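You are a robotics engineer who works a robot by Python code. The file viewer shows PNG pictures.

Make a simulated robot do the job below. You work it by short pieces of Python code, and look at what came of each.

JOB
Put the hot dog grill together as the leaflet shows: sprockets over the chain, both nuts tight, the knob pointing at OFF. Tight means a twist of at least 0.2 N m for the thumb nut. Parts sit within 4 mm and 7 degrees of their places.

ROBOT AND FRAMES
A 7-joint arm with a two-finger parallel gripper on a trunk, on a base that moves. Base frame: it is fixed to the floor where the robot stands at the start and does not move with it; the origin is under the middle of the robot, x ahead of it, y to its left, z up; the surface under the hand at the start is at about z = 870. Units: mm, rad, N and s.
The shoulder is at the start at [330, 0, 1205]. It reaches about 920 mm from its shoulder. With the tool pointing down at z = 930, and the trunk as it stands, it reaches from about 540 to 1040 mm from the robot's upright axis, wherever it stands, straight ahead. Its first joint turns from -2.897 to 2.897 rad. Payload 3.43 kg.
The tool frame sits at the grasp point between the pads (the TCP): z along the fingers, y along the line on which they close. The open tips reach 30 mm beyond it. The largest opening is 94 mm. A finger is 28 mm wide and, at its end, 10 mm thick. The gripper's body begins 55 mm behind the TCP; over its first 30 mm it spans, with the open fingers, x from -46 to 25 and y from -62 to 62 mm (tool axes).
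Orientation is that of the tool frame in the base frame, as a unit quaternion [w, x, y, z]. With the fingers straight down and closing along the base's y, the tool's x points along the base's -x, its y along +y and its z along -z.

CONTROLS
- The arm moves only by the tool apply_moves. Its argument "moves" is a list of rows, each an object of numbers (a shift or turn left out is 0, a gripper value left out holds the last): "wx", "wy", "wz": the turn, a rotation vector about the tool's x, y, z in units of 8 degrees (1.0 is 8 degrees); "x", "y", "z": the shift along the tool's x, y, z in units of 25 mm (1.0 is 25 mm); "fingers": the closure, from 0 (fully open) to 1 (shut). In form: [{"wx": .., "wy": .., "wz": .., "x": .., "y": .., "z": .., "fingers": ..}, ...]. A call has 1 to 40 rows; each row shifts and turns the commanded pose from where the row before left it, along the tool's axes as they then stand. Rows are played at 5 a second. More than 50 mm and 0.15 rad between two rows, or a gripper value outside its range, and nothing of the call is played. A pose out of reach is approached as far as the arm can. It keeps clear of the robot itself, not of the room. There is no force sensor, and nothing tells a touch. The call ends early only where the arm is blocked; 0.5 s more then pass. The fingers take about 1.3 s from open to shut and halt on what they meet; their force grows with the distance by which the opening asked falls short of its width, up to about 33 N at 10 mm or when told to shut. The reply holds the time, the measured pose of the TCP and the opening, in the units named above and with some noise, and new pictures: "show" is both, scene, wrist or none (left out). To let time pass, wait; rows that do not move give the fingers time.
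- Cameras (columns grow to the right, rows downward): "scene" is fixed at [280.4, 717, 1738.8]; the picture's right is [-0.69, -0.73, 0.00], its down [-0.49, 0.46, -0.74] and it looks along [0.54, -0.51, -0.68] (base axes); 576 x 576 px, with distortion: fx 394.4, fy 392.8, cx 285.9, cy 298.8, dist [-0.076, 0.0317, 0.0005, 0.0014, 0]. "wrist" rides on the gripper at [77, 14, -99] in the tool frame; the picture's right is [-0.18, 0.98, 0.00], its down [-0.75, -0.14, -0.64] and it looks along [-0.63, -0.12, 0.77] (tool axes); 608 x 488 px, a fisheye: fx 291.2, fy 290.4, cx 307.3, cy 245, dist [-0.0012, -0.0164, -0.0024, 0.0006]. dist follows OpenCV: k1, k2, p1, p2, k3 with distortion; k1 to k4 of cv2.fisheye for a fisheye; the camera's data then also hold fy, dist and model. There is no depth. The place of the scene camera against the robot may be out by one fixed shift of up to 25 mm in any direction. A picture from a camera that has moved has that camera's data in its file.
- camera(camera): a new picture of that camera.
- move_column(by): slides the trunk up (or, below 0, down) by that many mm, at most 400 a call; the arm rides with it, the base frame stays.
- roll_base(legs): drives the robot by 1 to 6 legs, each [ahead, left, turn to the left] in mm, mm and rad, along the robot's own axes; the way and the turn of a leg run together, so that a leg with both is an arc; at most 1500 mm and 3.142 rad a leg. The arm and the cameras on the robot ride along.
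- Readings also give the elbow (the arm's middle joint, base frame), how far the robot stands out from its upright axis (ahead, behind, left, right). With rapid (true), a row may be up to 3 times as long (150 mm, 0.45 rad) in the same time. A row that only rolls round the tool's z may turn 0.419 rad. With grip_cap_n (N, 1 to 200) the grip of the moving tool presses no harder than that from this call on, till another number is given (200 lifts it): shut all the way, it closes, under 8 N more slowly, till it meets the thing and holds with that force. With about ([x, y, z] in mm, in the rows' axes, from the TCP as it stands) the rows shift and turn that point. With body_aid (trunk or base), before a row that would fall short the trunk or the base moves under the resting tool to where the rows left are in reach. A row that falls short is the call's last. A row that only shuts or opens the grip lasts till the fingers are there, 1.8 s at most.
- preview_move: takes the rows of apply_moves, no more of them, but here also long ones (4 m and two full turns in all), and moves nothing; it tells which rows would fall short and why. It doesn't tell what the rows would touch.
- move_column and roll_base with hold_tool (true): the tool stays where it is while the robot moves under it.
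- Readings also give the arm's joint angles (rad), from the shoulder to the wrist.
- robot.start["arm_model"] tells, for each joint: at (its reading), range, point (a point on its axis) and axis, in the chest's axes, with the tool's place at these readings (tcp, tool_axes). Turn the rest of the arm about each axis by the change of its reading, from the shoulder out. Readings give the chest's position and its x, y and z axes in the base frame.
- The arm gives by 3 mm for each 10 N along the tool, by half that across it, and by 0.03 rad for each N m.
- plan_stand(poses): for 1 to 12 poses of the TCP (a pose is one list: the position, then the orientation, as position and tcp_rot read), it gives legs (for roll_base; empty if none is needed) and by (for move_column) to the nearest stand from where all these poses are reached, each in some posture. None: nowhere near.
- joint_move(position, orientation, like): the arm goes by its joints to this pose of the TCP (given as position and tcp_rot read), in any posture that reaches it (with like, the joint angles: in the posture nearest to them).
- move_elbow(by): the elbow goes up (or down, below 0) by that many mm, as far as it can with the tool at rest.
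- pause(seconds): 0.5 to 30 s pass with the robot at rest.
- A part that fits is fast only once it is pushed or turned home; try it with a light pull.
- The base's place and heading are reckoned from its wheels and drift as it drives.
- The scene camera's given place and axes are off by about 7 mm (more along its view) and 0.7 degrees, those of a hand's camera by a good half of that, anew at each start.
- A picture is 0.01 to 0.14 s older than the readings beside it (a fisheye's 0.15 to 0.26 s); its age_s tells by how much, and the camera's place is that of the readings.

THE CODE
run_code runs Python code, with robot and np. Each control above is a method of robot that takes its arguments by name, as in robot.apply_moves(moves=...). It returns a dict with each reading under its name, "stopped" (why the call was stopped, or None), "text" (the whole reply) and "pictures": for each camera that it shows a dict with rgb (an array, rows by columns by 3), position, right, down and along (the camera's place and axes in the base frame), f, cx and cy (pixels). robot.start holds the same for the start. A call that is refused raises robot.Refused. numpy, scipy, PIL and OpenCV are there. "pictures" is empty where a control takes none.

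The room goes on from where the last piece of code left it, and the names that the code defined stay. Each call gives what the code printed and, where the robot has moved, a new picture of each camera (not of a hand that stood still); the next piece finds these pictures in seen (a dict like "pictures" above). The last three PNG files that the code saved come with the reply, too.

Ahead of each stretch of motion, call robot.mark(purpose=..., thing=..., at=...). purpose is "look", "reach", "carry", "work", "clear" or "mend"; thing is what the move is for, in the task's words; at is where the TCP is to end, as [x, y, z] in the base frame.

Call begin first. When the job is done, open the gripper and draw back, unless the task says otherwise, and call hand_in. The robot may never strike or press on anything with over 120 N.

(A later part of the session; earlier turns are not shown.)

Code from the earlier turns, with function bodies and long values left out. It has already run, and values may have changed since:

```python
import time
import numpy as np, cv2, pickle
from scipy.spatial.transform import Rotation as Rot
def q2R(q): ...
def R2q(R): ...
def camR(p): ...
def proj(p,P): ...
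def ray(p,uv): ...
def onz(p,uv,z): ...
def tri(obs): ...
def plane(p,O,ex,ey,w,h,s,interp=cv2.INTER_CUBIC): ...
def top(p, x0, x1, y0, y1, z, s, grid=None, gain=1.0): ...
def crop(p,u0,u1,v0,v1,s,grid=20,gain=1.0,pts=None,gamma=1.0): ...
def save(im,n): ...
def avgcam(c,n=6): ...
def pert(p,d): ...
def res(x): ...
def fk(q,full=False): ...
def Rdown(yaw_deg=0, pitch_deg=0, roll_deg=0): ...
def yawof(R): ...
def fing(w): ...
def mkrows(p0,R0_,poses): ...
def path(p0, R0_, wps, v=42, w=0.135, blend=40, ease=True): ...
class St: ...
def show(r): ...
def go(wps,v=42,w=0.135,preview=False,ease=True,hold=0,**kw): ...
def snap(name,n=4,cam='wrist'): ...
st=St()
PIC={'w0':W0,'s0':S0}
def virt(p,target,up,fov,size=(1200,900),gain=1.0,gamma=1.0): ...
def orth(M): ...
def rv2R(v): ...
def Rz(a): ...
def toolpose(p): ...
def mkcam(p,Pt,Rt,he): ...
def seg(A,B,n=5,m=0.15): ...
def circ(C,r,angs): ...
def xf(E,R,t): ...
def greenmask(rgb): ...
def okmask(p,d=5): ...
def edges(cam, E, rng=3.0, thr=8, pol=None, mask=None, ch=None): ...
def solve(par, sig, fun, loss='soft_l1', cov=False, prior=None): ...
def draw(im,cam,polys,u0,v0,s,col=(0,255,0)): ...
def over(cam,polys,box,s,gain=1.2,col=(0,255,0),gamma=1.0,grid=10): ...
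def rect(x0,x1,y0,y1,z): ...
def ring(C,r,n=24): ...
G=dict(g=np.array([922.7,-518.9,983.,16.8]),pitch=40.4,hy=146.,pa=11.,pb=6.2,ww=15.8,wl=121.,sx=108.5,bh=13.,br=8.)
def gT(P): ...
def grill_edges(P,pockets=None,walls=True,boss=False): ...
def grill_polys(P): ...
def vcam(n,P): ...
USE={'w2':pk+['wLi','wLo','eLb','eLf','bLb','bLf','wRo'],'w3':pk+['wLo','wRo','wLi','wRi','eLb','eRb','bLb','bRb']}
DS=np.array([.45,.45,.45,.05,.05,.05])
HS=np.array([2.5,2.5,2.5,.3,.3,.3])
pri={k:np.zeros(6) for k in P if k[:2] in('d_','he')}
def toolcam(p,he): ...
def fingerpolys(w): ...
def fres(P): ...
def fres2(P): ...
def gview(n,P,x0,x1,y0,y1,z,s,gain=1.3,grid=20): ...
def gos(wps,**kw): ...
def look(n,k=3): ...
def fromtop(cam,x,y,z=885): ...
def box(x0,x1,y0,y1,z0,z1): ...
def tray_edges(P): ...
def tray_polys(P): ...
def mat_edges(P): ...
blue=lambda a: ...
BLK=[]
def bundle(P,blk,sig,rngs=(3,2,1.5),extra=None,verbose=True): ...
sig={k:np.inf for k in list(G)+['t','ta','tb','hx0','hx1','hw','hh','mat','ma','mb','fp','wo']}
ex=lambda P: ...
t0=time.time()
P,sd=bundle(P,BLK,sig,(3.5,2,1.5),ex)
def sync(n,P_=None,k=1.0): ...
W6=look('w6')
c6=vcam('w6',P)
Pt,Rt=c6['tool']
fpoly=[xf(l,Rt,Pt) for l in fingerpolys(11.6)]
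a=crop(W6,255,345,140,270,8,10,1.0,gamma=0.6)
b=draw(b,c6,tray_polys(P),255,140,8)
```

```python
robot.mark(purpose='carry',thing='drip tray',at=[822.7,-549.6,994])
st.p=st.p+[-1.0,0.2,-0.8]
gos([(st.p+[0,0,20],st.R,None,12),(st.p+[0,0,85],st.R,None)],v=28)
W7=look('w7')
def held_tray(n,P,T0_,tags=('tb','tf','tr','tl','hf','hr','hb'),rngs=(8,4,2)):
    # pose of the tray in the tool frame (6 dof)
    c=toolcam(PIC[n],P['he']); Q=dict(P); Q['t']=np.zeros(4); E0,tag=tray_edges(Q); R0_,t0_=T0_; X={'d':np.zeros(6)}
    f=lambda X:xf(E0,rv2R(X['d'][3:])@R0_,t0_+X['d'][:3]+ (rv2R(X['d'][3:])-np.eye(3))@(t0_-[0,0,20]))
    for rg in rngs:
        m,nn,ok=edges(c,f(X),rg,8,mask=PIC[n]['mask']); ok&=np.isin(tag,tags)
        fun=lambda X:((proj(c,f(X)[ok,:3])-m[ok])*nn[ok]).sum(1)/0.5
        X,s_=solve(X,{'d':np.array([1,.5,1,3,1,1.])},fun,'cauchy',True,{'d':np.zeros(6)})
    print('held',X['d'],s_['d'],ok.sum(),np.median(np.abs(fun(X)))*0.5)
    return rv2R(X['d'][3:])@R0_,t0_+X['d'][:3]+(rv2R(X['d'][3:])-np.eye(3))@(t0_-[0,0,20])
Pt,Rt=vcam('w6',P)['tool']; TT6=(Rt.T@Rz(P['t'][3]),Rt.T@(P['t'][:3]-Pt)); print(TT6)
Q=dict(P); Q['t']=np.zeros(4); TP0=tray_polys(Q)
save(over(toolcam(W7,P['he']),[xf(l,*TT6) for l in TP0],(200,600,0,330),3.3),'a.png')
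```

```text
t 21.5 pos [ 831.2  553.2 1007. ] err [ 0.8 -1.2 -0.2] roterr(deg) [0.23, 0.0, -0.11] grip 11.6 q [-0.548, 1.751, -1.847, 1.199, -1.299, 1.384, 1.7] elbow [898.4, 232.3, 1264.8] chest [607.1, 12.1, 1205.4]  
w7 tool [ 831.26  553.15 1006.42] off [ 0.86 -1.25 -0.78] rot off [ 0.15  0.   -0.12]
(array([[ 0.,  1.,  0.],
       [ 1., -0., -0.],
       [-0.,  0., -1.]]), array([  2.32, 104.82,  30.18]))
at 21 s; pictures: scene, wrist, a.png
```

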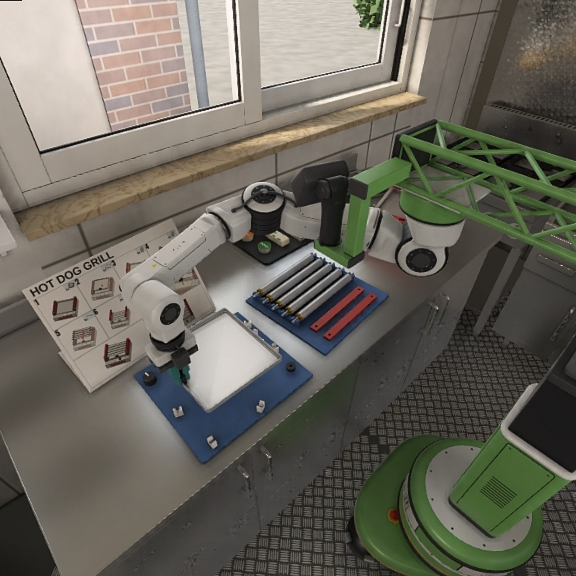

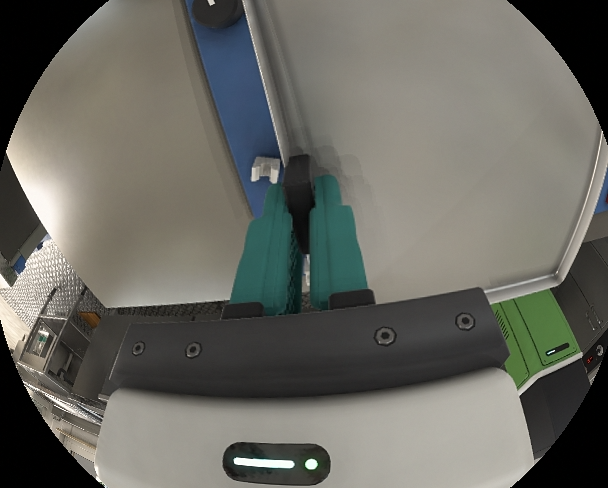

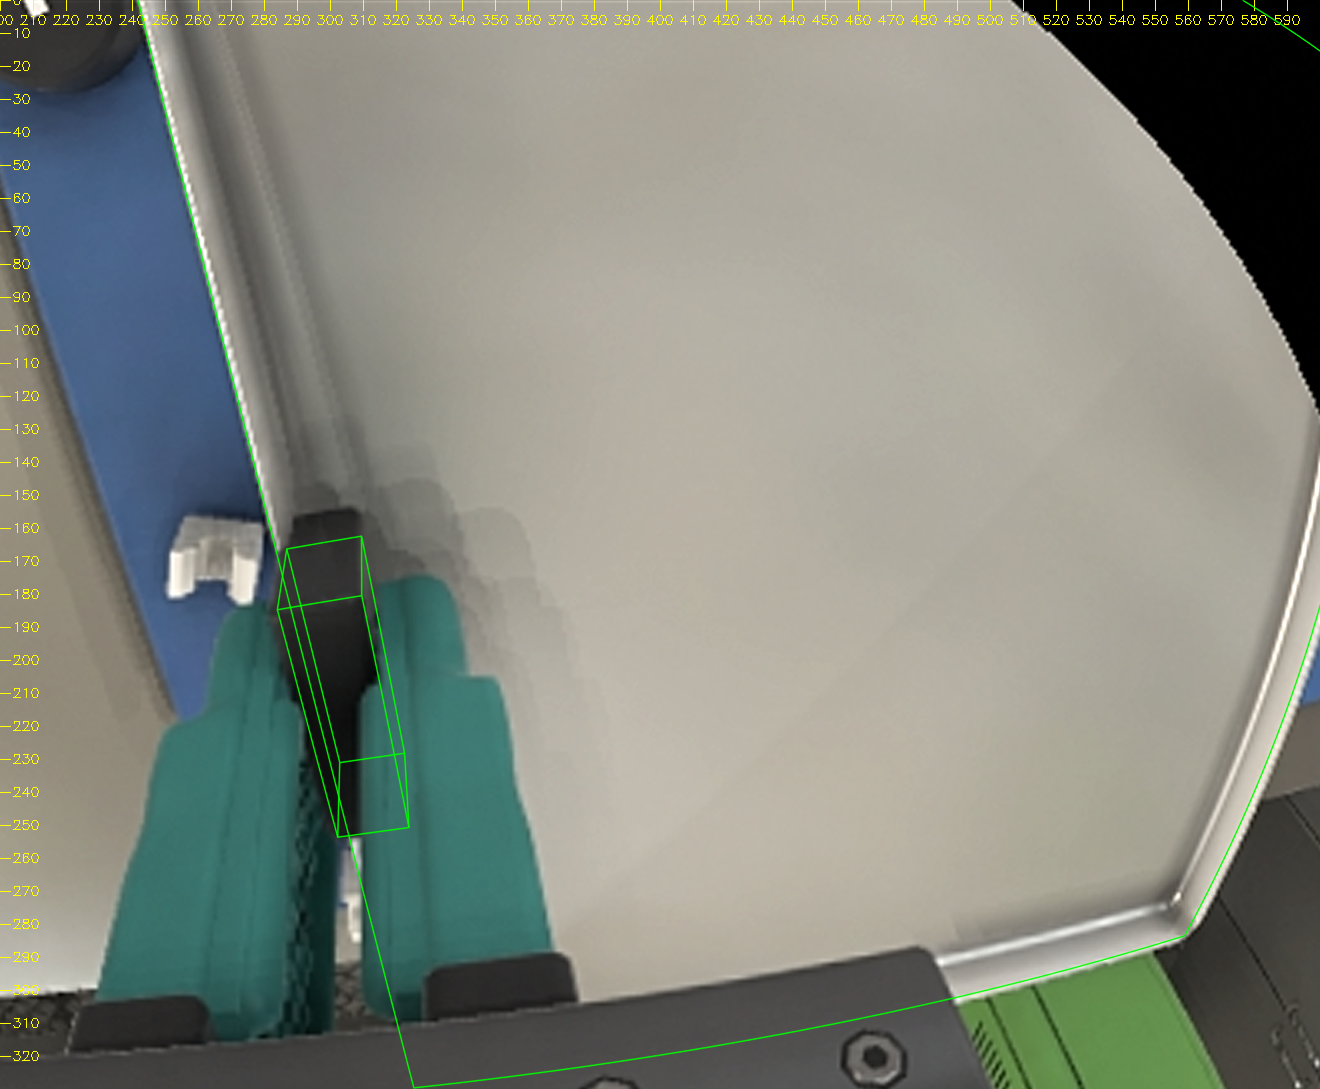

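```python
TT=held_tray('w7',P,TT6,rngs=(3,2)); print(TT[1])
TT=(np.array([[0,1,0],[1,0,0],[0,0,-1.]]),np.array([2.3,105.0,30.2]))
def g2w(x,y,z): R,t=gT(P); return R@np.array([x,y,z],float)+t
def w2g(X): R,t=gT(P); return (np.array(X)-t)@R
def tray_tool(zrim,x=0,y=0):
    Rt=Rz(P['g'][3])@TT[0].T; return g2w(x,y,zrim)-Rt@TT[1],Rt
ph,Rh=tray_tool(17.3+16); print(ph,yawof(Rh))
gos([([875,330,1070],Rdown(-162),None),([900,0,1098],Rdown(-125),None),([845,-380,1098],Rdown(-85),None),(ph+[0,15,45],Rh,None),(ph,Rh,None,20)],v=40)
W8=look('w8')
c=vcam('w8',P); Pt,Rt=c['tool']
G2=lambda:[xf(l,*gT(P)) for l in [rect(-180,-123,-104.5,25.5,-38),rect(-110.4,110.4,-118.2,118.2,-38),rect(-180,125,-160,160,-38)]]
im=over(c,grill_polys(P)+G2(),(100,600,0,330),3); save(im,'a.png')
```

```text
held [ 0.23  0.14 -0.16 -0.6  -0.06 -0.21] [0.82 0.19 0.83 0.25 0.37 0.16] 15 0.11432883481642797
[  2.92 105.06  28.92]
[ 822.99 -551.93 1047.86] -72.88815230267264
t 28.4 pos [ 823.2 -552.4 1047.2] err [ 0.21 -0.47 -0.66] roterr(deg) [-0.05, 0.32, 0.04] grip 11.6 q [1.805, 1.616, -1.496, 1.091, -1.571, 1.662, -2.581] elbow [559.1, -358.1, 1223.6] chest [607.1, 10.9, 1204.3]  
w8 tool [ 822.49 -551.54 1047.32] off [-0.5   0.39 -0.54] rot off [-0.09  0.34  0.03]
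at 28 s; pictures: scene, wrist, a.png
```

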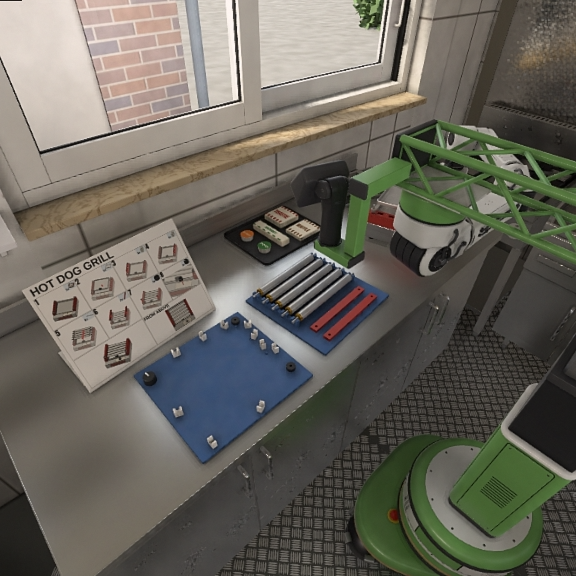

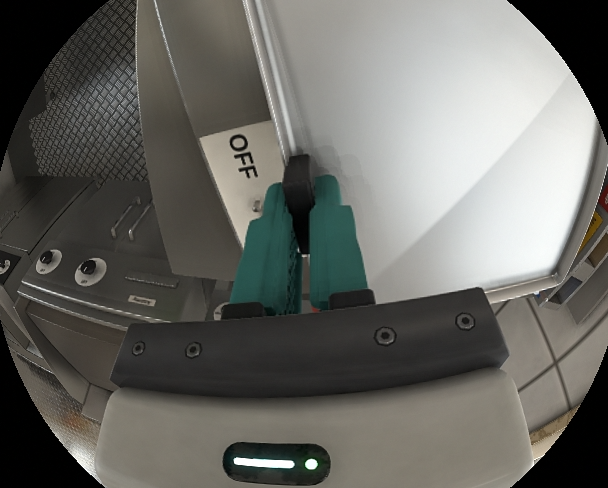

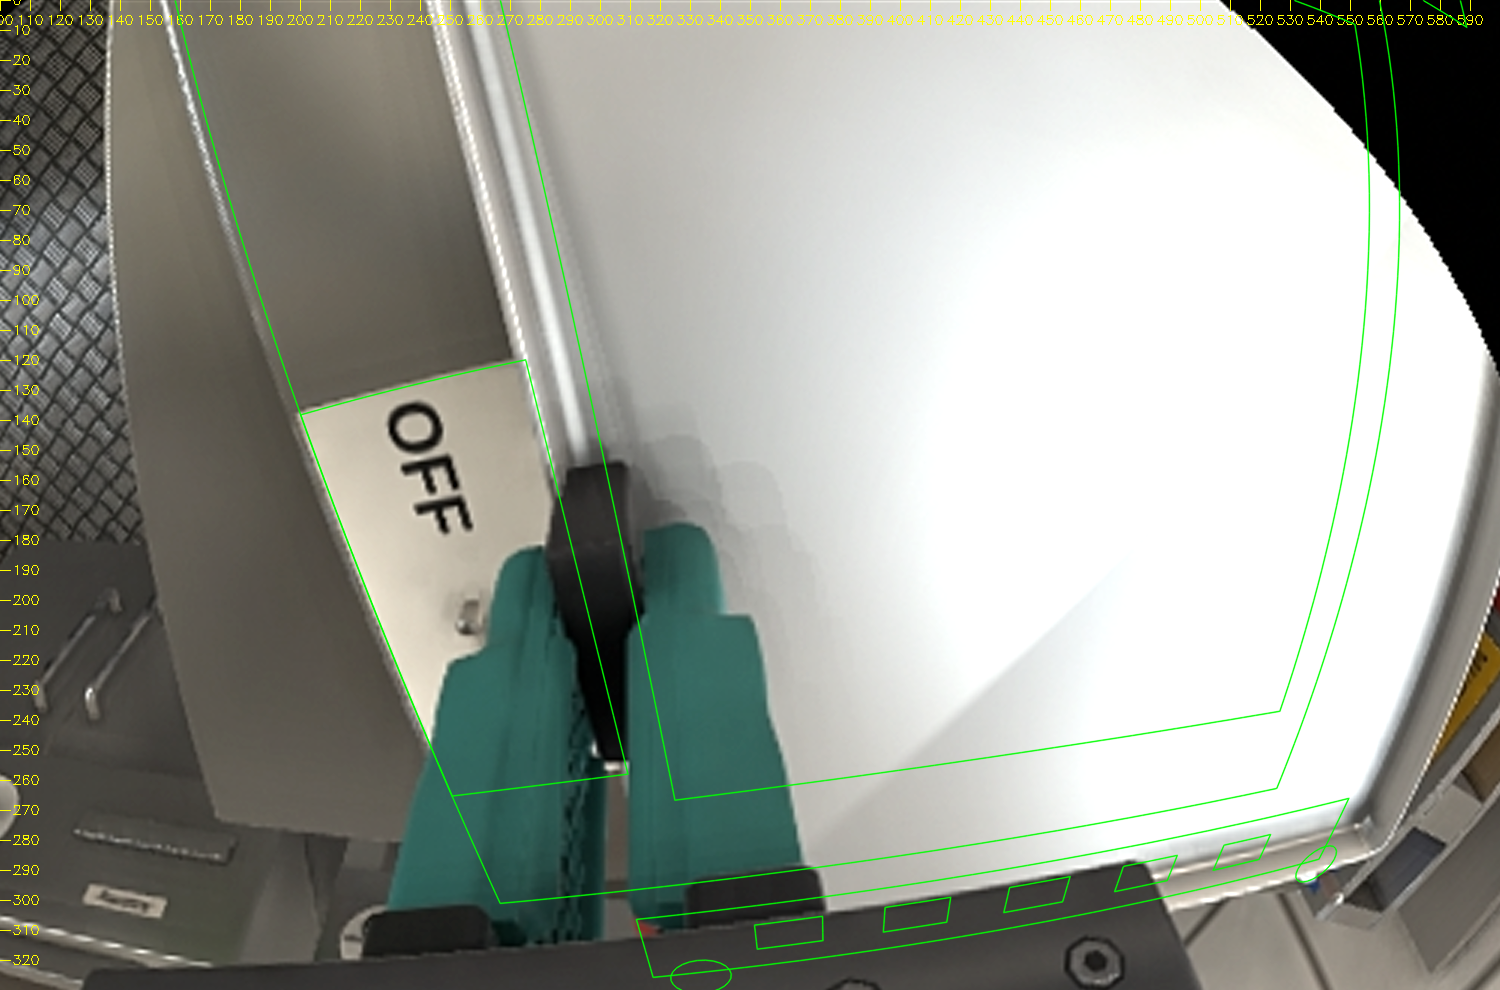

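```python
P.update(dict(lx0=-180.,lx1=-123.,ly0=-104.5,ly1=25.5,lz=-38.))
def label_edges(P):
    r=rect(P['lx0'],P['lx1'],P['ly0'],P['ly1'],P['lz']); E=[];tag=[]
    for j,n in enumerate(('lr','lb','ll','lf')): e=seg(r[j],r[j+1],12,0.08); E.append(e); tag+=[n]*12
    return xf(np.vstack(E),*gT(P)),np.array(tag)
LB=(label_edges,{'w2':(['lr','lb','ll','lf'],0.6,None),'w3':(['lr','lb','ll','lf'],0.6,None),'w8':(['ll','lf'],0.6,None)})
P,sd=bundle(P,[LB],{'lx0':np.inf,'lx1':np.inf,'ly0':np.inf,'ly1':np.inf,'lz':np.inf,'d_w8':DS*1.3},(2,1.5))
print([(k,np.round(P[k],2)) for k in sd])
Pt,Rt=vcam('w8',P)['tool']; print('tray centre in grill',w2g(Rt@TT[1]+Pt),np.degrees(Rot.from_matrix(Rz(-P['g'][3])@Rt@TT[0]).as_rotvec()))
save(np.vstack([gview(n,P,-190,-110,-110,40,P['lz'],6,1.0,10) for n in('w8','w3')]),'a.png')
```

```text
label_edges w2 36 med 0.08 {}
label_edges w3 32 med 0.16 {}
label_edges w8 22 med 0.12 {}
[('lx0', np.float64(-181.23)), ('lx1', np.float64(-124.68)), ('ly0', np.float64(-105.01)), ('ly1', np.float64(25.34)), ('lz', np.float64(-39.9)), ('d_w8', array([ 0.39, -0.26, -0.04, -0.01, -0.01, -0.  ]))]
tray centre in grill [-0.25  0.2  32.08] [0.01 0.35 0.02]
at 28 s; pictures: a.png
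```

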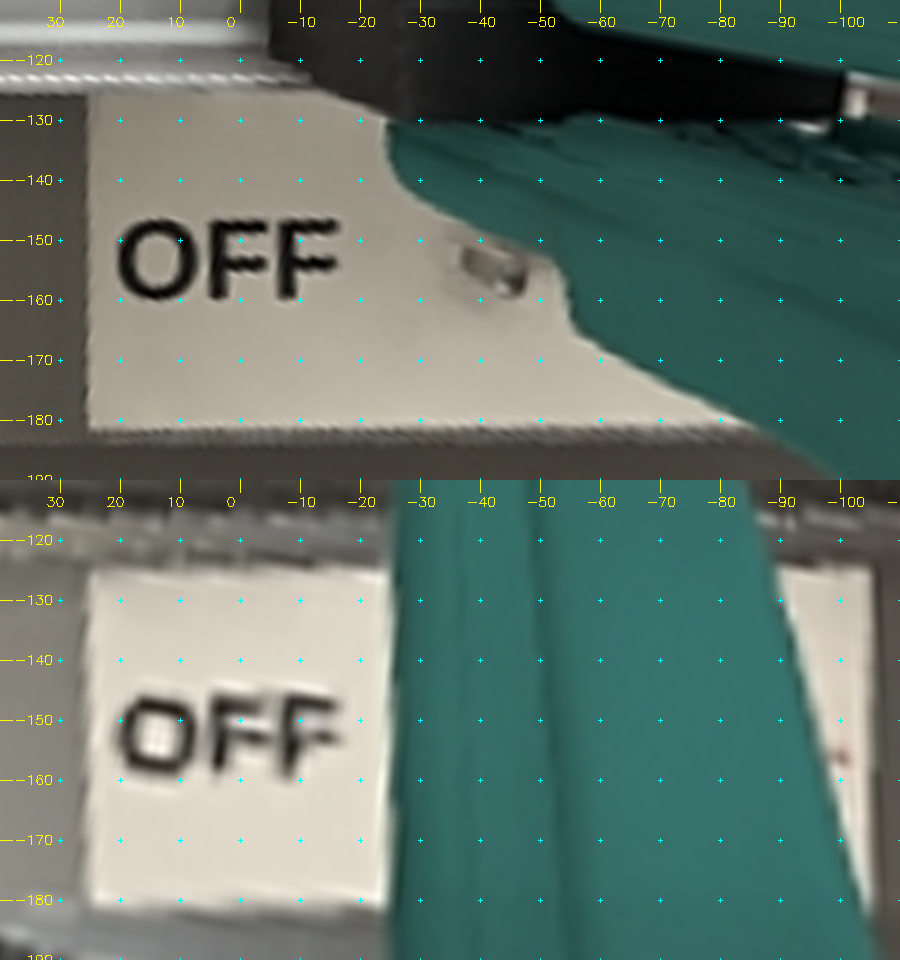

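```python
Rg=Rz(P['g'][3])
Rn=Rg@rv2R([0,-0.3,0])@Rg.T@st.R
gos([(st.p+Rg@[0.25,-0.2,-18],Rn,None),(st.p+Rg@[0.25,-0.2,-46],Rn,None,7)],v=14)
W9=look('w9')
P,sd=bundle(P,[(label_edges,{'w9':(['ll','lf'],0.5,None)})],{'d_w9':DS*1.3},(3,1.5))
Pt,Rt=vcam('w9',P)['tool']; print('tray centre in grill',w2g(Rt@TT[1]+Pt),np.degrees(Rot.from_matrix(Rz(-P['g'][3])@Rt@TT[0]).as_rotvec()))
save(over(toolcam(W9,P['he']),[xf(l,*TT6) for l in TP0],(200,600,0,330),3,1.0),'a.png')
```

```text
t 30.1 pos [ 821.4 -552.5 1001.7] err [-1.89 -0.45 -0.16] roterr(deg) [-0.27, -0.15, 0.04] grip 11.6 q [1.817, 1.552, -1.527, 1.103, -1.604, 1.593, -2.581] elbow [552.4, -356.4, 1198.2] chest [607.1, 10.8, 1204.4]  
w9 tool [ 821.52 -552.55 1002.57] off [-1.77 -0.5   0.71] rot off [-0.21 -0.19 -0.06]
label_edges w9 22 med 0.10 {}
tray centre in grill [ -0.22  -0.99 -11.66] [-0.25 -0.44 -0.04]
at 30 s; pictures: scene, wrist, a.png
```

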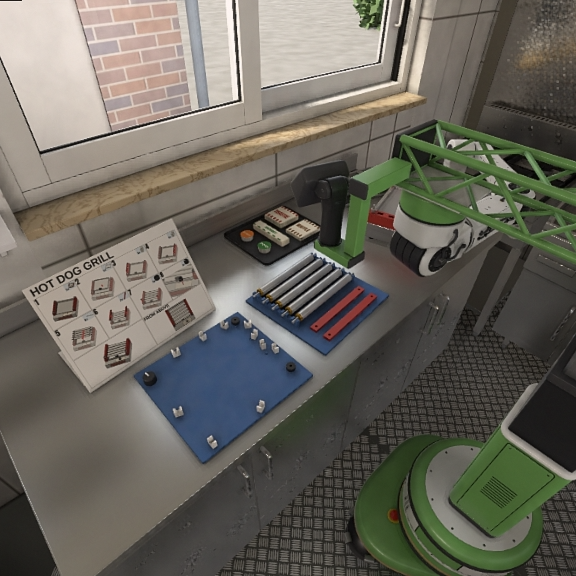

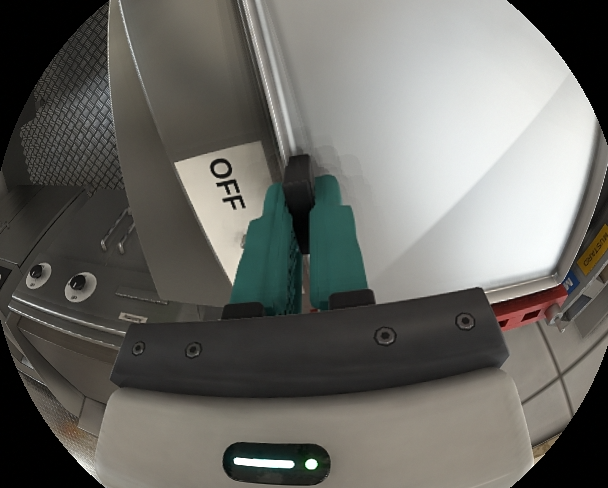

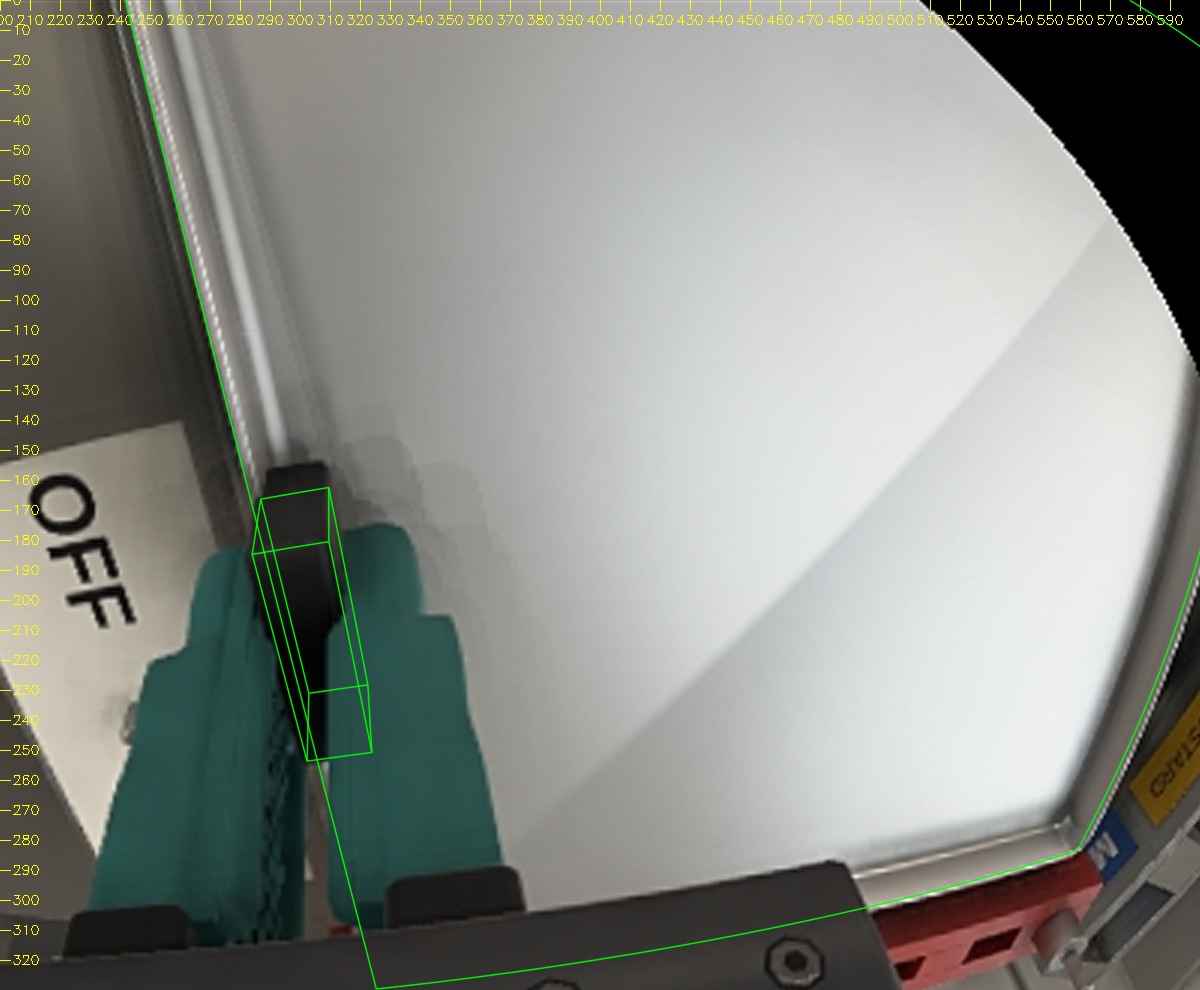

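```python
gos([(st.p+Rg@[0,0.8,-11.8],st.R,None,4)],v=4)
W10=look('w10')
P,sd=bundle(P,[(label_edges,{'w10':(['ll','lf','lb'],0.5,None)})],{'d_w10':DS*1.3},(3,1.5))
Pt,Rt=vcam('w10',P)['tool']; print('tray centre in grill',w2g(Rt@TT[1]+Pt),np.degrees(Rot.from_matrix(Rz(-P['g'][3])@Rt@TT[0]).as_rotvec()))
save(over(toolcam(W10,P['he']),[xf(l,*TT6) for l in TP0],(200,600,0,330),3,1.0),'a.png')
```

```text
t 31.3 pos [ 822.3 -552.5  990.6] err [-0.75 -1.22  0.54] roterr(deg) [-0.11, -0.13, 0.04] grip 11.6 q [1.815, 1.536, -1.538, 1.101, -1.611, 1.581, -2.581] elbow [552.4, -358.9, 1191.6] chest [607.1, 10.7, 1204.4]  
w10 tool [ 822.03 -552.33  990.69] off [-1.02 -1.04  0.63] rot off [-0.03 -0.1  -0.01]
label_edges w10 25 med 0.10 {'lb': 0.8}
tray centre in grill [ -0.52  -0.75 -22.99] [-0.06 -0.39 -0.  ]
at 31 s; pictures: scene, wrist, a.png
```

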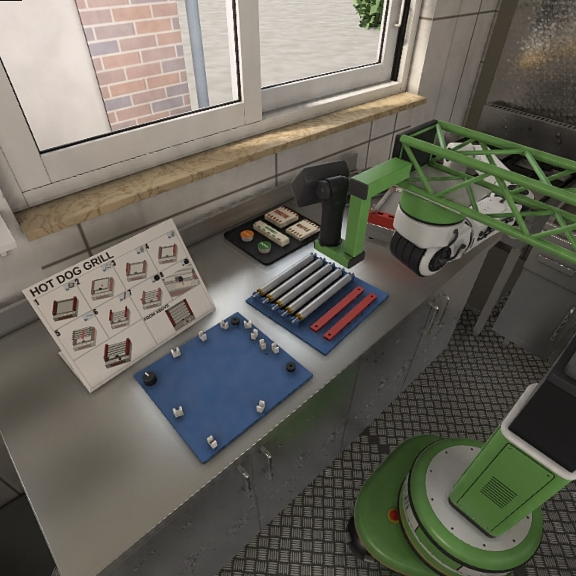

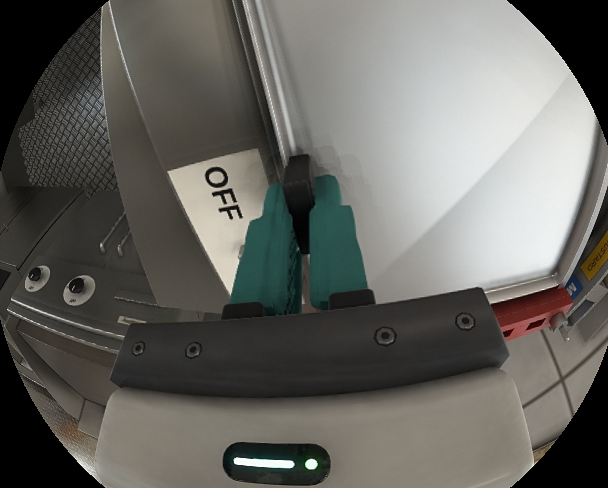

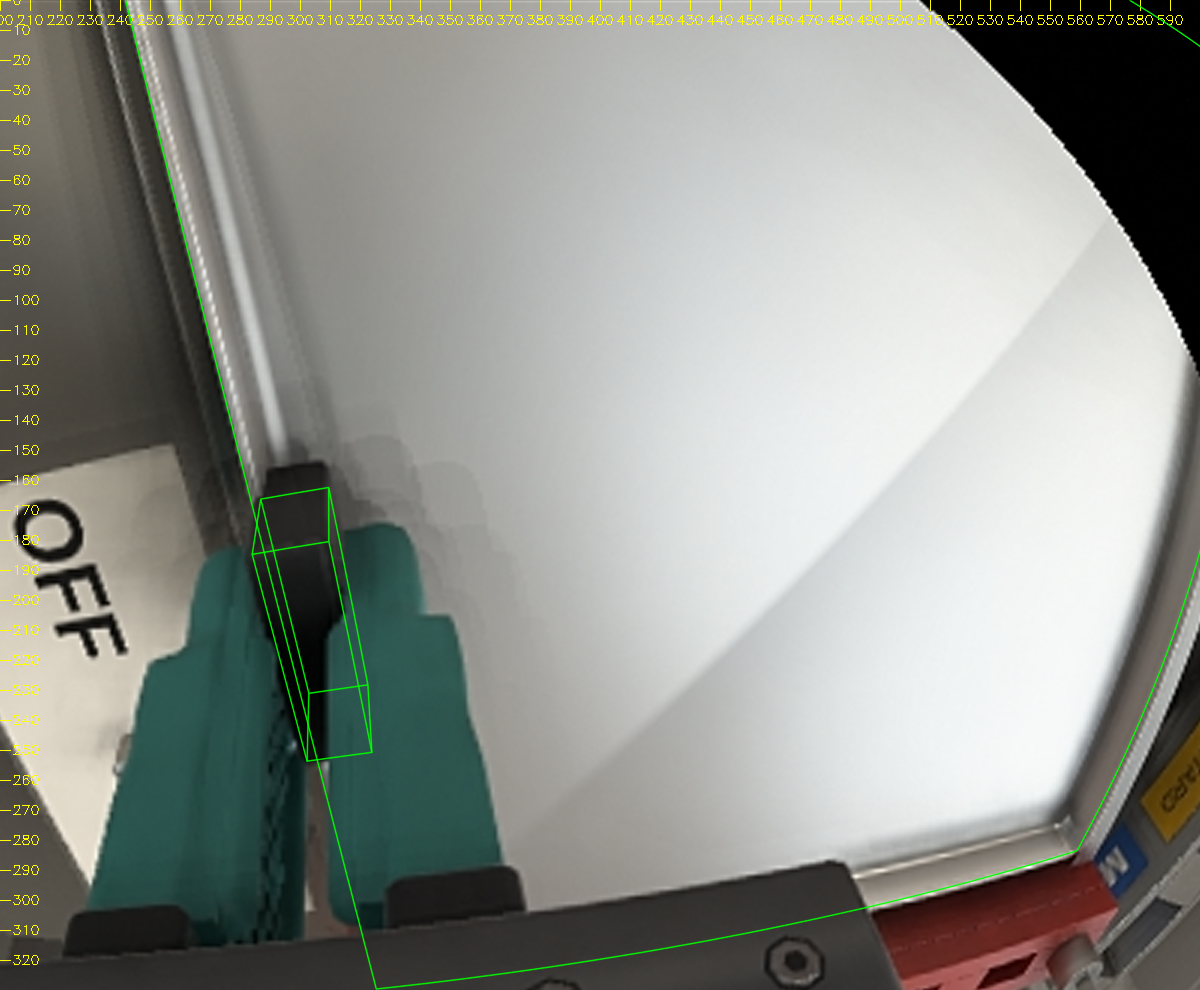

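```python
for n in('w6','w7'):
    P,sd=bundle(P,[(mat_edges,{n:(['ml','mf'],0.5,blue)})],{'d_'+n:DS},(3,1.5),verbose=False); print(P['d_'+n])
def around(n,X,h=20,s=12,gain=1.0,polys=None,gamma=1.0,P_=None):
    c=vcam(n,P_ or P) if isinstance(n,str) else n; u,v=np.round(proj(c,X)); bx=(u-h,u+h,v-h,v+h)
    return over(c,polys or [],bx,s,gain,(255,0,0),gamma)
save(np.vstack([np.hstack([around('w7',[816,588,885]),around('w4',[816,588,885]),around('w5',[840,304,885])]),np.hstack([around('w4',[978,498,885]),around('w4',[976,409,885]),around('w4',[884,300,885])])]),'a.png')
```

```text
[ 0.53  0.88 -0.37  0.06 -0.04  0.03]
[-0.01  1.75  0.63  0.06 -0.01  0.02]
at 31 s; pictures: a.png
```

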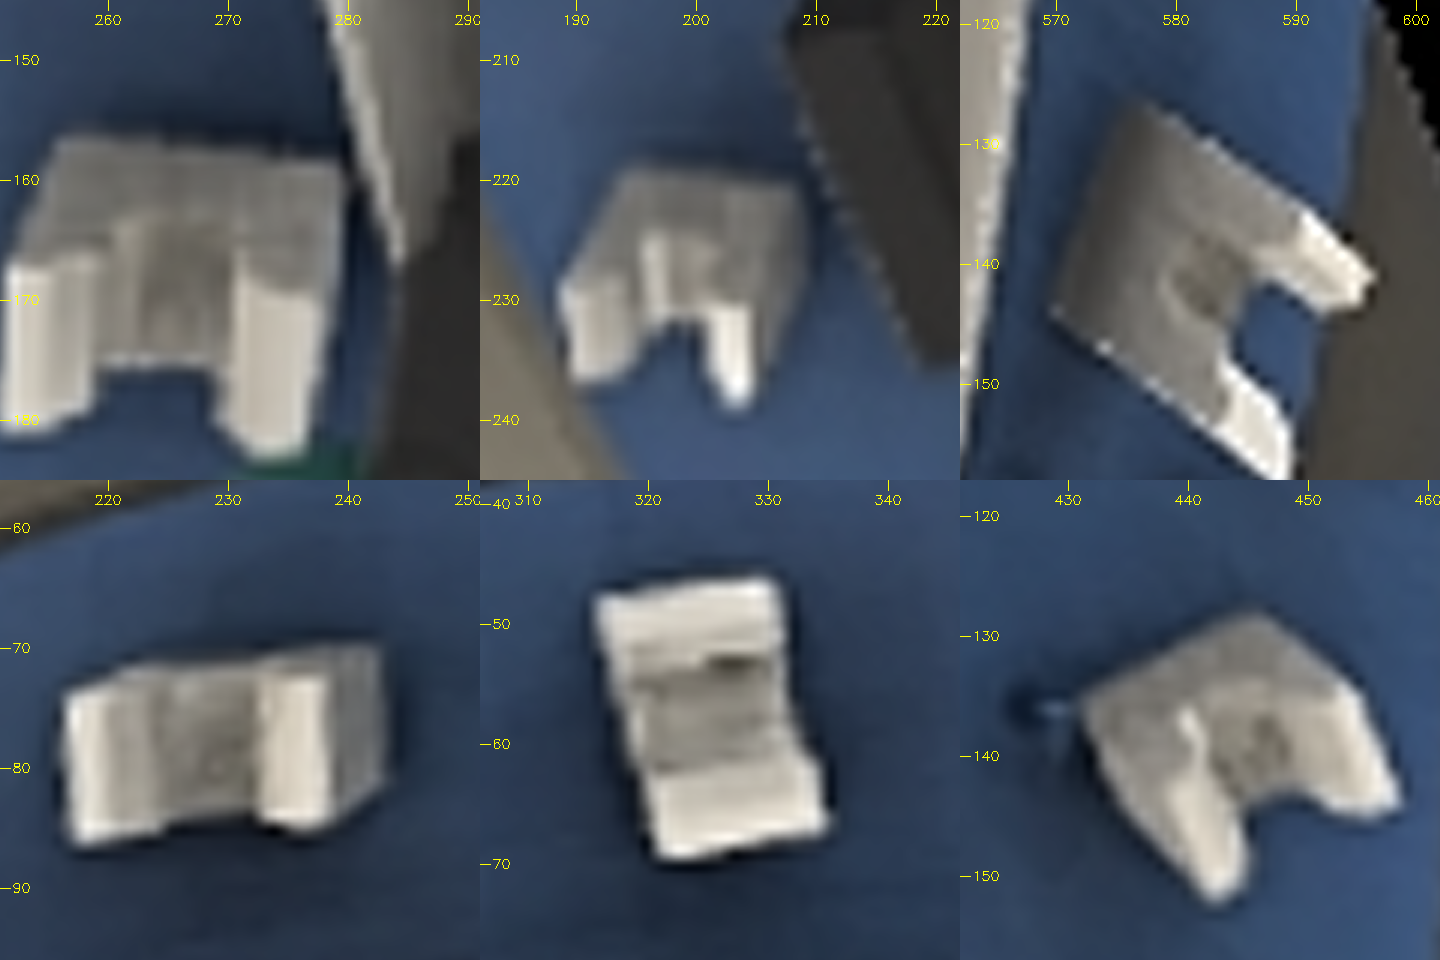

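```python
lib4=r'''
def bprofile(P):
    a,H,s,hb,c1,c2=P['ba'],P['bH'],P['bs'],P['bhb'],P['bc1'],P['bc2']
    h=[(a,0),(a,H),(s+c1,H),(s,H-c2),(s,hb+2),(s-2,hb)]
    return np.array(h+[(-x,z) for x,z in h[::-1]],float)
def prism(pr,b):
    n=len(pr); A=np.c_[pr[:,0],np.full(n,b),pr[:,1]]; B=A*[1,-1,1]
    faces=[A,B]+[np.array([A[i],A[(i+1)%n],B[(i+1)%n],B[i]]) for i in range(n)]
    return A,B,faces
NS=[6,2,2,3,1,2,1,3,2,2,6,6]
def bear_local(P):
    pr=bprofile(P); A,B,faces=prism(pr,P['bb']); n=len(pr); E=[]
    for i in range(n):
        j=(i+1)%n; k=NS[i]; m=0.15 if k>3 else (0.35 if k>1 else 0.5)
        E+= [seg(A[i],A[j],k,m),seg(B[i],B[j],k,m),seg(A[i],B[i],4,0.2)]
    return np.vstack(E),faces
def silsel(cam,E,faces,others=(),d=1.0):
    uv=proj(cam,E[:,:3]); t=proj(cam,E[:,:3]+0.2*E[:,3:6])-uv; L=np.linalg.norm(t,axis=1); t/=L[:,None]+1e-12
    n=np.stack([-t[:,1],t[:,0]],1); o=uv.min(0)-8; S=8; sz=((uv.max(0)-o+8)*S).astype(int)
    if sz.max()>4000: return np.zeros(len(E),bool),np.ones(len(E))
    def ras(fs):
        m=np.zeros((sz[1],sz[0]),np.uint8)
        for f in fs: cv2.fillPoly(m,[((proj(cam,f)-o)*S).round().astype(np.int32)],1)
        return m
    m=ras(faces)
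    at=lambda m,q:m[((q[:,1]-o[1])*S).round().astype(int),((q[:,0]-o[0])*S).round().astype(int)]>0
    pa=at(m,uv+0.3*n)|at(m,uv+2*d*n); pb=at(m,uv-0.3*n)|at(m,uv-2*d*n)
    sel=(pa!=pb)&(L>0.3*np.median(L))
    for fs in others: 
        mo=cv2.dilate(ras(fs),np.ones((3*S,3*S),np.uint8)); sel&=~at(mo,uv)
    return sel,np.where(pa,1.,-1.)   # +1: inside lies along +normal
def bpose(P,k): b=P[k]; return Rz(b[2]),np.array([b[0],b[1],P['mat'][2]])
def bear_polys(P,T):
    A,B,faces=prism(bprofile(P),P['bb']); return [xf(np.vstack([f,f[:1]]),*T) for f in faces]
redch=lambda a:a[...,0]
def bear_obs(P,k,n,rg,allk=()):
    E0,faces=bear_local(P); c=vcam(n,P); T=bpose(P,k); E=xf(E0,*T)
    oth=[[xf(f,*bpose(P,j)) for f in faces] for j in allk if j!=k and np.linalg.norm(P[j][:2]-P[k][:2])<60]
    sel,ins=silsel(c,E,[xf(f,*T) for f in faces],oth)
    m,nn,ok=edges(c,E,rg,10,pol=ins,mask=PIC[n]['mask'],ch=redch); ok&=sel
    # the outside has to be the blue mat
    q=(m-ins[:,None]*nn*2.5).round().astype(int); q[:,0]=q[:,0].clip(0,c['rgb'].shape[1]-1); q[:,1]=q[:,1].clip(0,c['rgb'].shape[0]-1)
    col=c['rgb'][q[:,1],q[:,0]].astype(float); ok&=col[:,2]>col[:,0]*1.2+3
    return m[ok],(nn*ins[:,None])[ok],ok
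def fit_bears(P,views,sig,rngs=(3,2,1.2),allk=(),extra=None):
    for rg in rngs:
        obs=[(k,n)+bear_obs(P,k,n,rg,allk) for k,ns in views.items() for n in ns]; obs=[o for o in obs if len(o[2])]
        ex_=extra(P,rg) if extra else None
        def fun(P,split=False):
            E0,_=bear_local(P); cams={n:vcam(n,P) for n in set(o[1] for o in obs)}
            r=[(((proj(cams[n],xf(E0[ok,:3],*bpose(P,k)))-m)*nn).sum(1)-P['bbias'])/0.35 for k,n,m,nn,ok in obs]
            return r if split else np.concatenate(r+([ex_(P)] if ex_ else []))
        P,sd=solve(P,sig,fun,'cauchy',True,pri)
    info={(o[0],o[1]):(len(r),round(float(np.median(np.abs(r))*0.35),2)) for o,r in zip(obs,fun(P,True))}
    return P,sd,info
def blk_extra(blk):
    def mk(P,rg):
        obs=[]
        for f,vs in blk:
            E,tag=f(P)
            for n,(tg,sg,ch) in vs.items():
                m,nn,ok=edges(vcam(n,P),E,rg,5,mask=PIC[n]['mask'],ch=ch); ok&=np.isin(tag,tg); obs.append((f,n,m[ok],nn[ok],ok,sg))
        def fun(P):
            Es={f:f(P)[0] for f,_ in blk}
            return np.concatenate([((proj(vcam(n,P),Es[f][ok,:3])-m)*nn).sum(1)/sg for f,n,m,nn,ok,sg in obs])
        return fun
    return mk
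'''
open('lib4.py','w').write(lib4); exec(lib4)
P.update(dict(ba=10.,bb=6.,bH=22.,bs=4.5,bhb=10.,bc1=3.,bc2=4.,bbias=0.))
B0={'B1':(977,497,80),'B2':(976,409,2),'B3':(970,337,25),'B4':(926,288,58),'B5':(885,301,120),'B6':(841,305,160),'B7':(808,291,175),'B8':(819,586,68),'B9':(697,583,0),'B10':(695,441,130)}
for k,v in B0.items(): P[k]=np.array(v,float)
BK=list(B0)
def tiles(ims,w):
    ims=list(ims)
    while len(ims)%w: ims.append(np.zeros_like(ims[0]))
    return np.vstack([np.hstack(ims[i:i+w]) for i in range(0,len(ims),w)])
def bshow(pairs,h=20,s=7,w=5): return tiles([around(n,list(P[k][:2])+[885],h,s,1.0,bear_polys(P,bpose(P,k))) for k,n in pairs],w)
save(bshow([(k,'w4') for k in BK[:8]]+[('B9','w0'),('B10','w0')]+[(k,'w1') for k in BK[:8]]+[('B9','w5'),('B10','w5')]),'a.png')
```

```text
at 31 s; pictures: a.png
```

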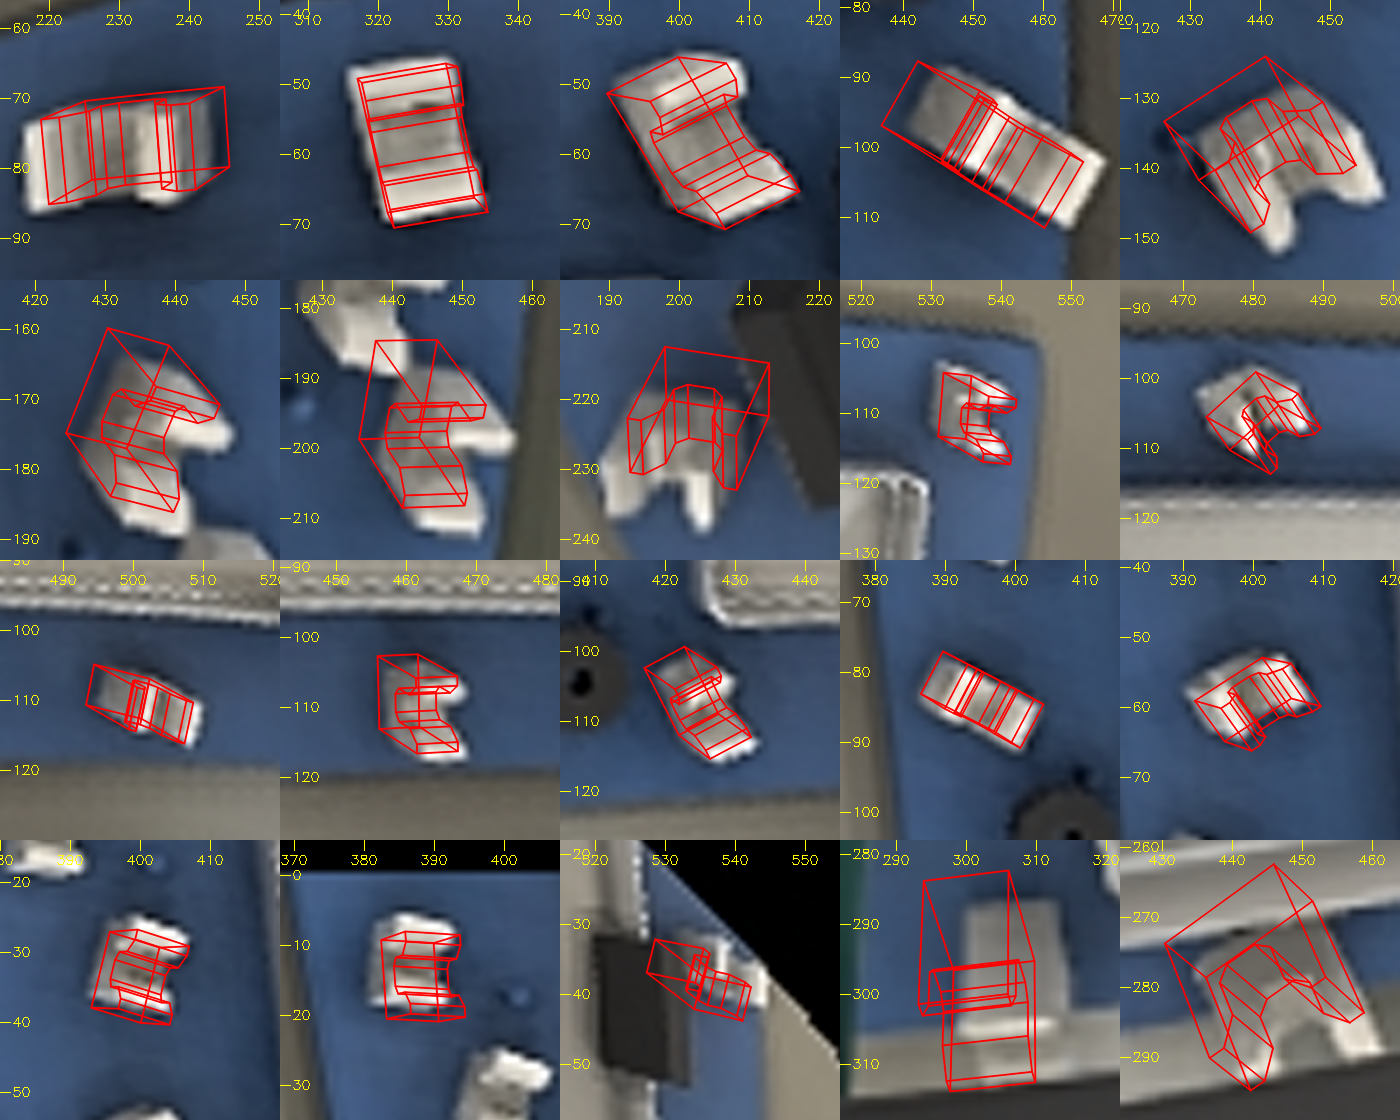

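```python
def bpose(P,k): b=P[k]; return Rz(b[2]),np.array([b[0],b[1],P['bz']])
P['bz']=877.; P['bH']=21.
B0={'B1':(977,499,80),'B2':(976.5,409.5,2),'B3':(970.5,337,25),'B4':(926,286,58),'B5':(883.5,299,120),'B6':(838.5,303.5,160),'B7':(805,289.5,175),'B8':(815,589,70),'B9':(695,581,0),'B10':(693,439.5,130)}
for k,v in B0.items(): P[k]=np.array(v,float)
V={k:['w4','w1'] for k in BK[:8]}; V['B8']+=['w7','w0','w5']; V['B1']+=['w0']; V['B9']=['w0','w5']; V['B10']=['w0','w5']; V['B6']+=['w5']; V['B7']+=['w5']
P,sd,info=fit_bears(P,V,{**{k:np.array([5,5,10.]) for k in BK},'bz':3.,'bH':3.},(4,3),BK)
sig={**{k:np.array([5,5,10.]) for k in BK},'bz':3.,'bH':3.,'ba':1.,'bb':1.,'bs':1.,'bhb':3.,'bc1':1.,'bc2':2.,'bbias':.3}
sig.update({'d_w%d'%i:DS for i in(0,1,4,5,7)}); sig['mat']=np.inf; sig['ma']=np.inf; sig['mb']=np.inf
MB=(mat_edges,dict(BLK[2][1],w7=(['ml','mf'],0.7,blue)))
P,sd,info=fit_bears(P,V,sig,(2,1.5,1.2),BK,blk_extra([MB]))
for k in sig: print(k,np.round(P[k],2).tolist(),np.round(sd[k],2).tolist())
print(info)
save(bshow([(k,'w4') for k in BK[:8]]+[('B9','w0'),('B10','w0')]+[('B8','w7'),('B6','w5'),('B7','w5')]+[('B9','w5'),('B10','w5')]),'a.png')
```

```text
B1 [976.55, 498.63, 78.99] [0.26, 0.29, 0.56]
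B2 [977.31, 409.68, 2.84] [0.27, 0.25, 0.61]
B3 [970.97, 337.6, 19.33] [0.27, 0.26, 0.6]
B4 [926.59, 285.76, 60.02] [0.27, 0.3, 0.37]
B5 [882.23, 297.2, 114.71] [0.26, 0.27, 0.65]
B6 [837.72, 303.74, 159.46] [0.26, 0.26, 0.57]
B7 [804.43, 287.42, 166.96] [0.28, 0.27, 0.76]
B8 [813.46, 592.44, 70.26] [0.27, 0.32, 0.52]
B9 [694.42, 576.87, -2.4] [0.34, 0.33, 0.85]
B10 [691.08, 435.64, 115.84] [0.34, 0.29, 0.98]
bz 876.72 0.43
bH 21.5 0.19
ba 10.01 0.06
bb 6.17 0.06
bs 4.44 0.09
bhb 10.48 0.25
bc1 3.05 0.39
bc2 3.56 0.43
bbias -0.05 0.05
d_w0 [0.19, -0.07, 0.03, -0.01, 0.0, -0.06] [0.38, 0.36, 0.39, 0.04, 0.04, 0.04]
d_w1 [-0.07, -0.6, 0.36, -0.02, 0.0, 0.02] [0.32, 0.36, 0.37, 0.04, 0.04, 0.03]
d_w4 [-0.46, 0.77, -2.05, 0.04, -0.01, -0.03] [0.27, 0.27, 0.28, 0.04, 0.04, 0.03]
d_w5 [1.34, -1.43, 1.19, -0.09, -0.03, 0.08] [0.25, 0.28, 0.31, 0.04, 0.05, 0.04]
d_w7 [-0.95, 1.37, 0.48, 0.04, 0.03, -0.0] [0.3, 0.29, 0.4, 0.05, 0.05, 0.05]
mat [836.62, 443.99, 873.57, 0.36] [0.29, 0.27, 0.5, 0.06]
ma 161.61 0.24
mb 176.93 0.24
{('B1', 'w4'): (34, 0.12), ('B1', 'w1'): (37, 0.08), ('B1', 'w0'): (13, 0.15), ('B2', 'w4'): (31, 0.16), ('B2', 'w1'): (36, 0.09), ('B3', 'w4'): (40, 0.11), ('B3', 'w1'): (40, 0.11), ('B4', 'w4'): (51, 0.06), ('B4', 'w1'): (71, 0.1), ('B5', 'w4'): (41, 0.06), ('B5', 'w1'): (35, 0.1), ('B6', 'w4'): (37, 0.08), ('B6', 'w1'): (43, 0.13), ('B6', 'w5'): (25, 0.08), ('B7', 'w4'): (33, 0.08), ('B7', 'w1'): (35, 0.15), ('B7', 'w5'): (17, 0.13), ('B8', 'w4'): (34, 0.1), ('B8', 'w7'): (37, 0.15), ('B8', 'w0'): (31, 0.26), ('B8', 'w5'): (15, 0.21), ('B9', 'w0'): (45, 0.06), ('B9', 'w5'): (17, 0.14), ('B10', 'w0'): (40, 0.09), ('B10', 'w5'): (12, 0.13)}
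at 31 s; pictures: a.png
```

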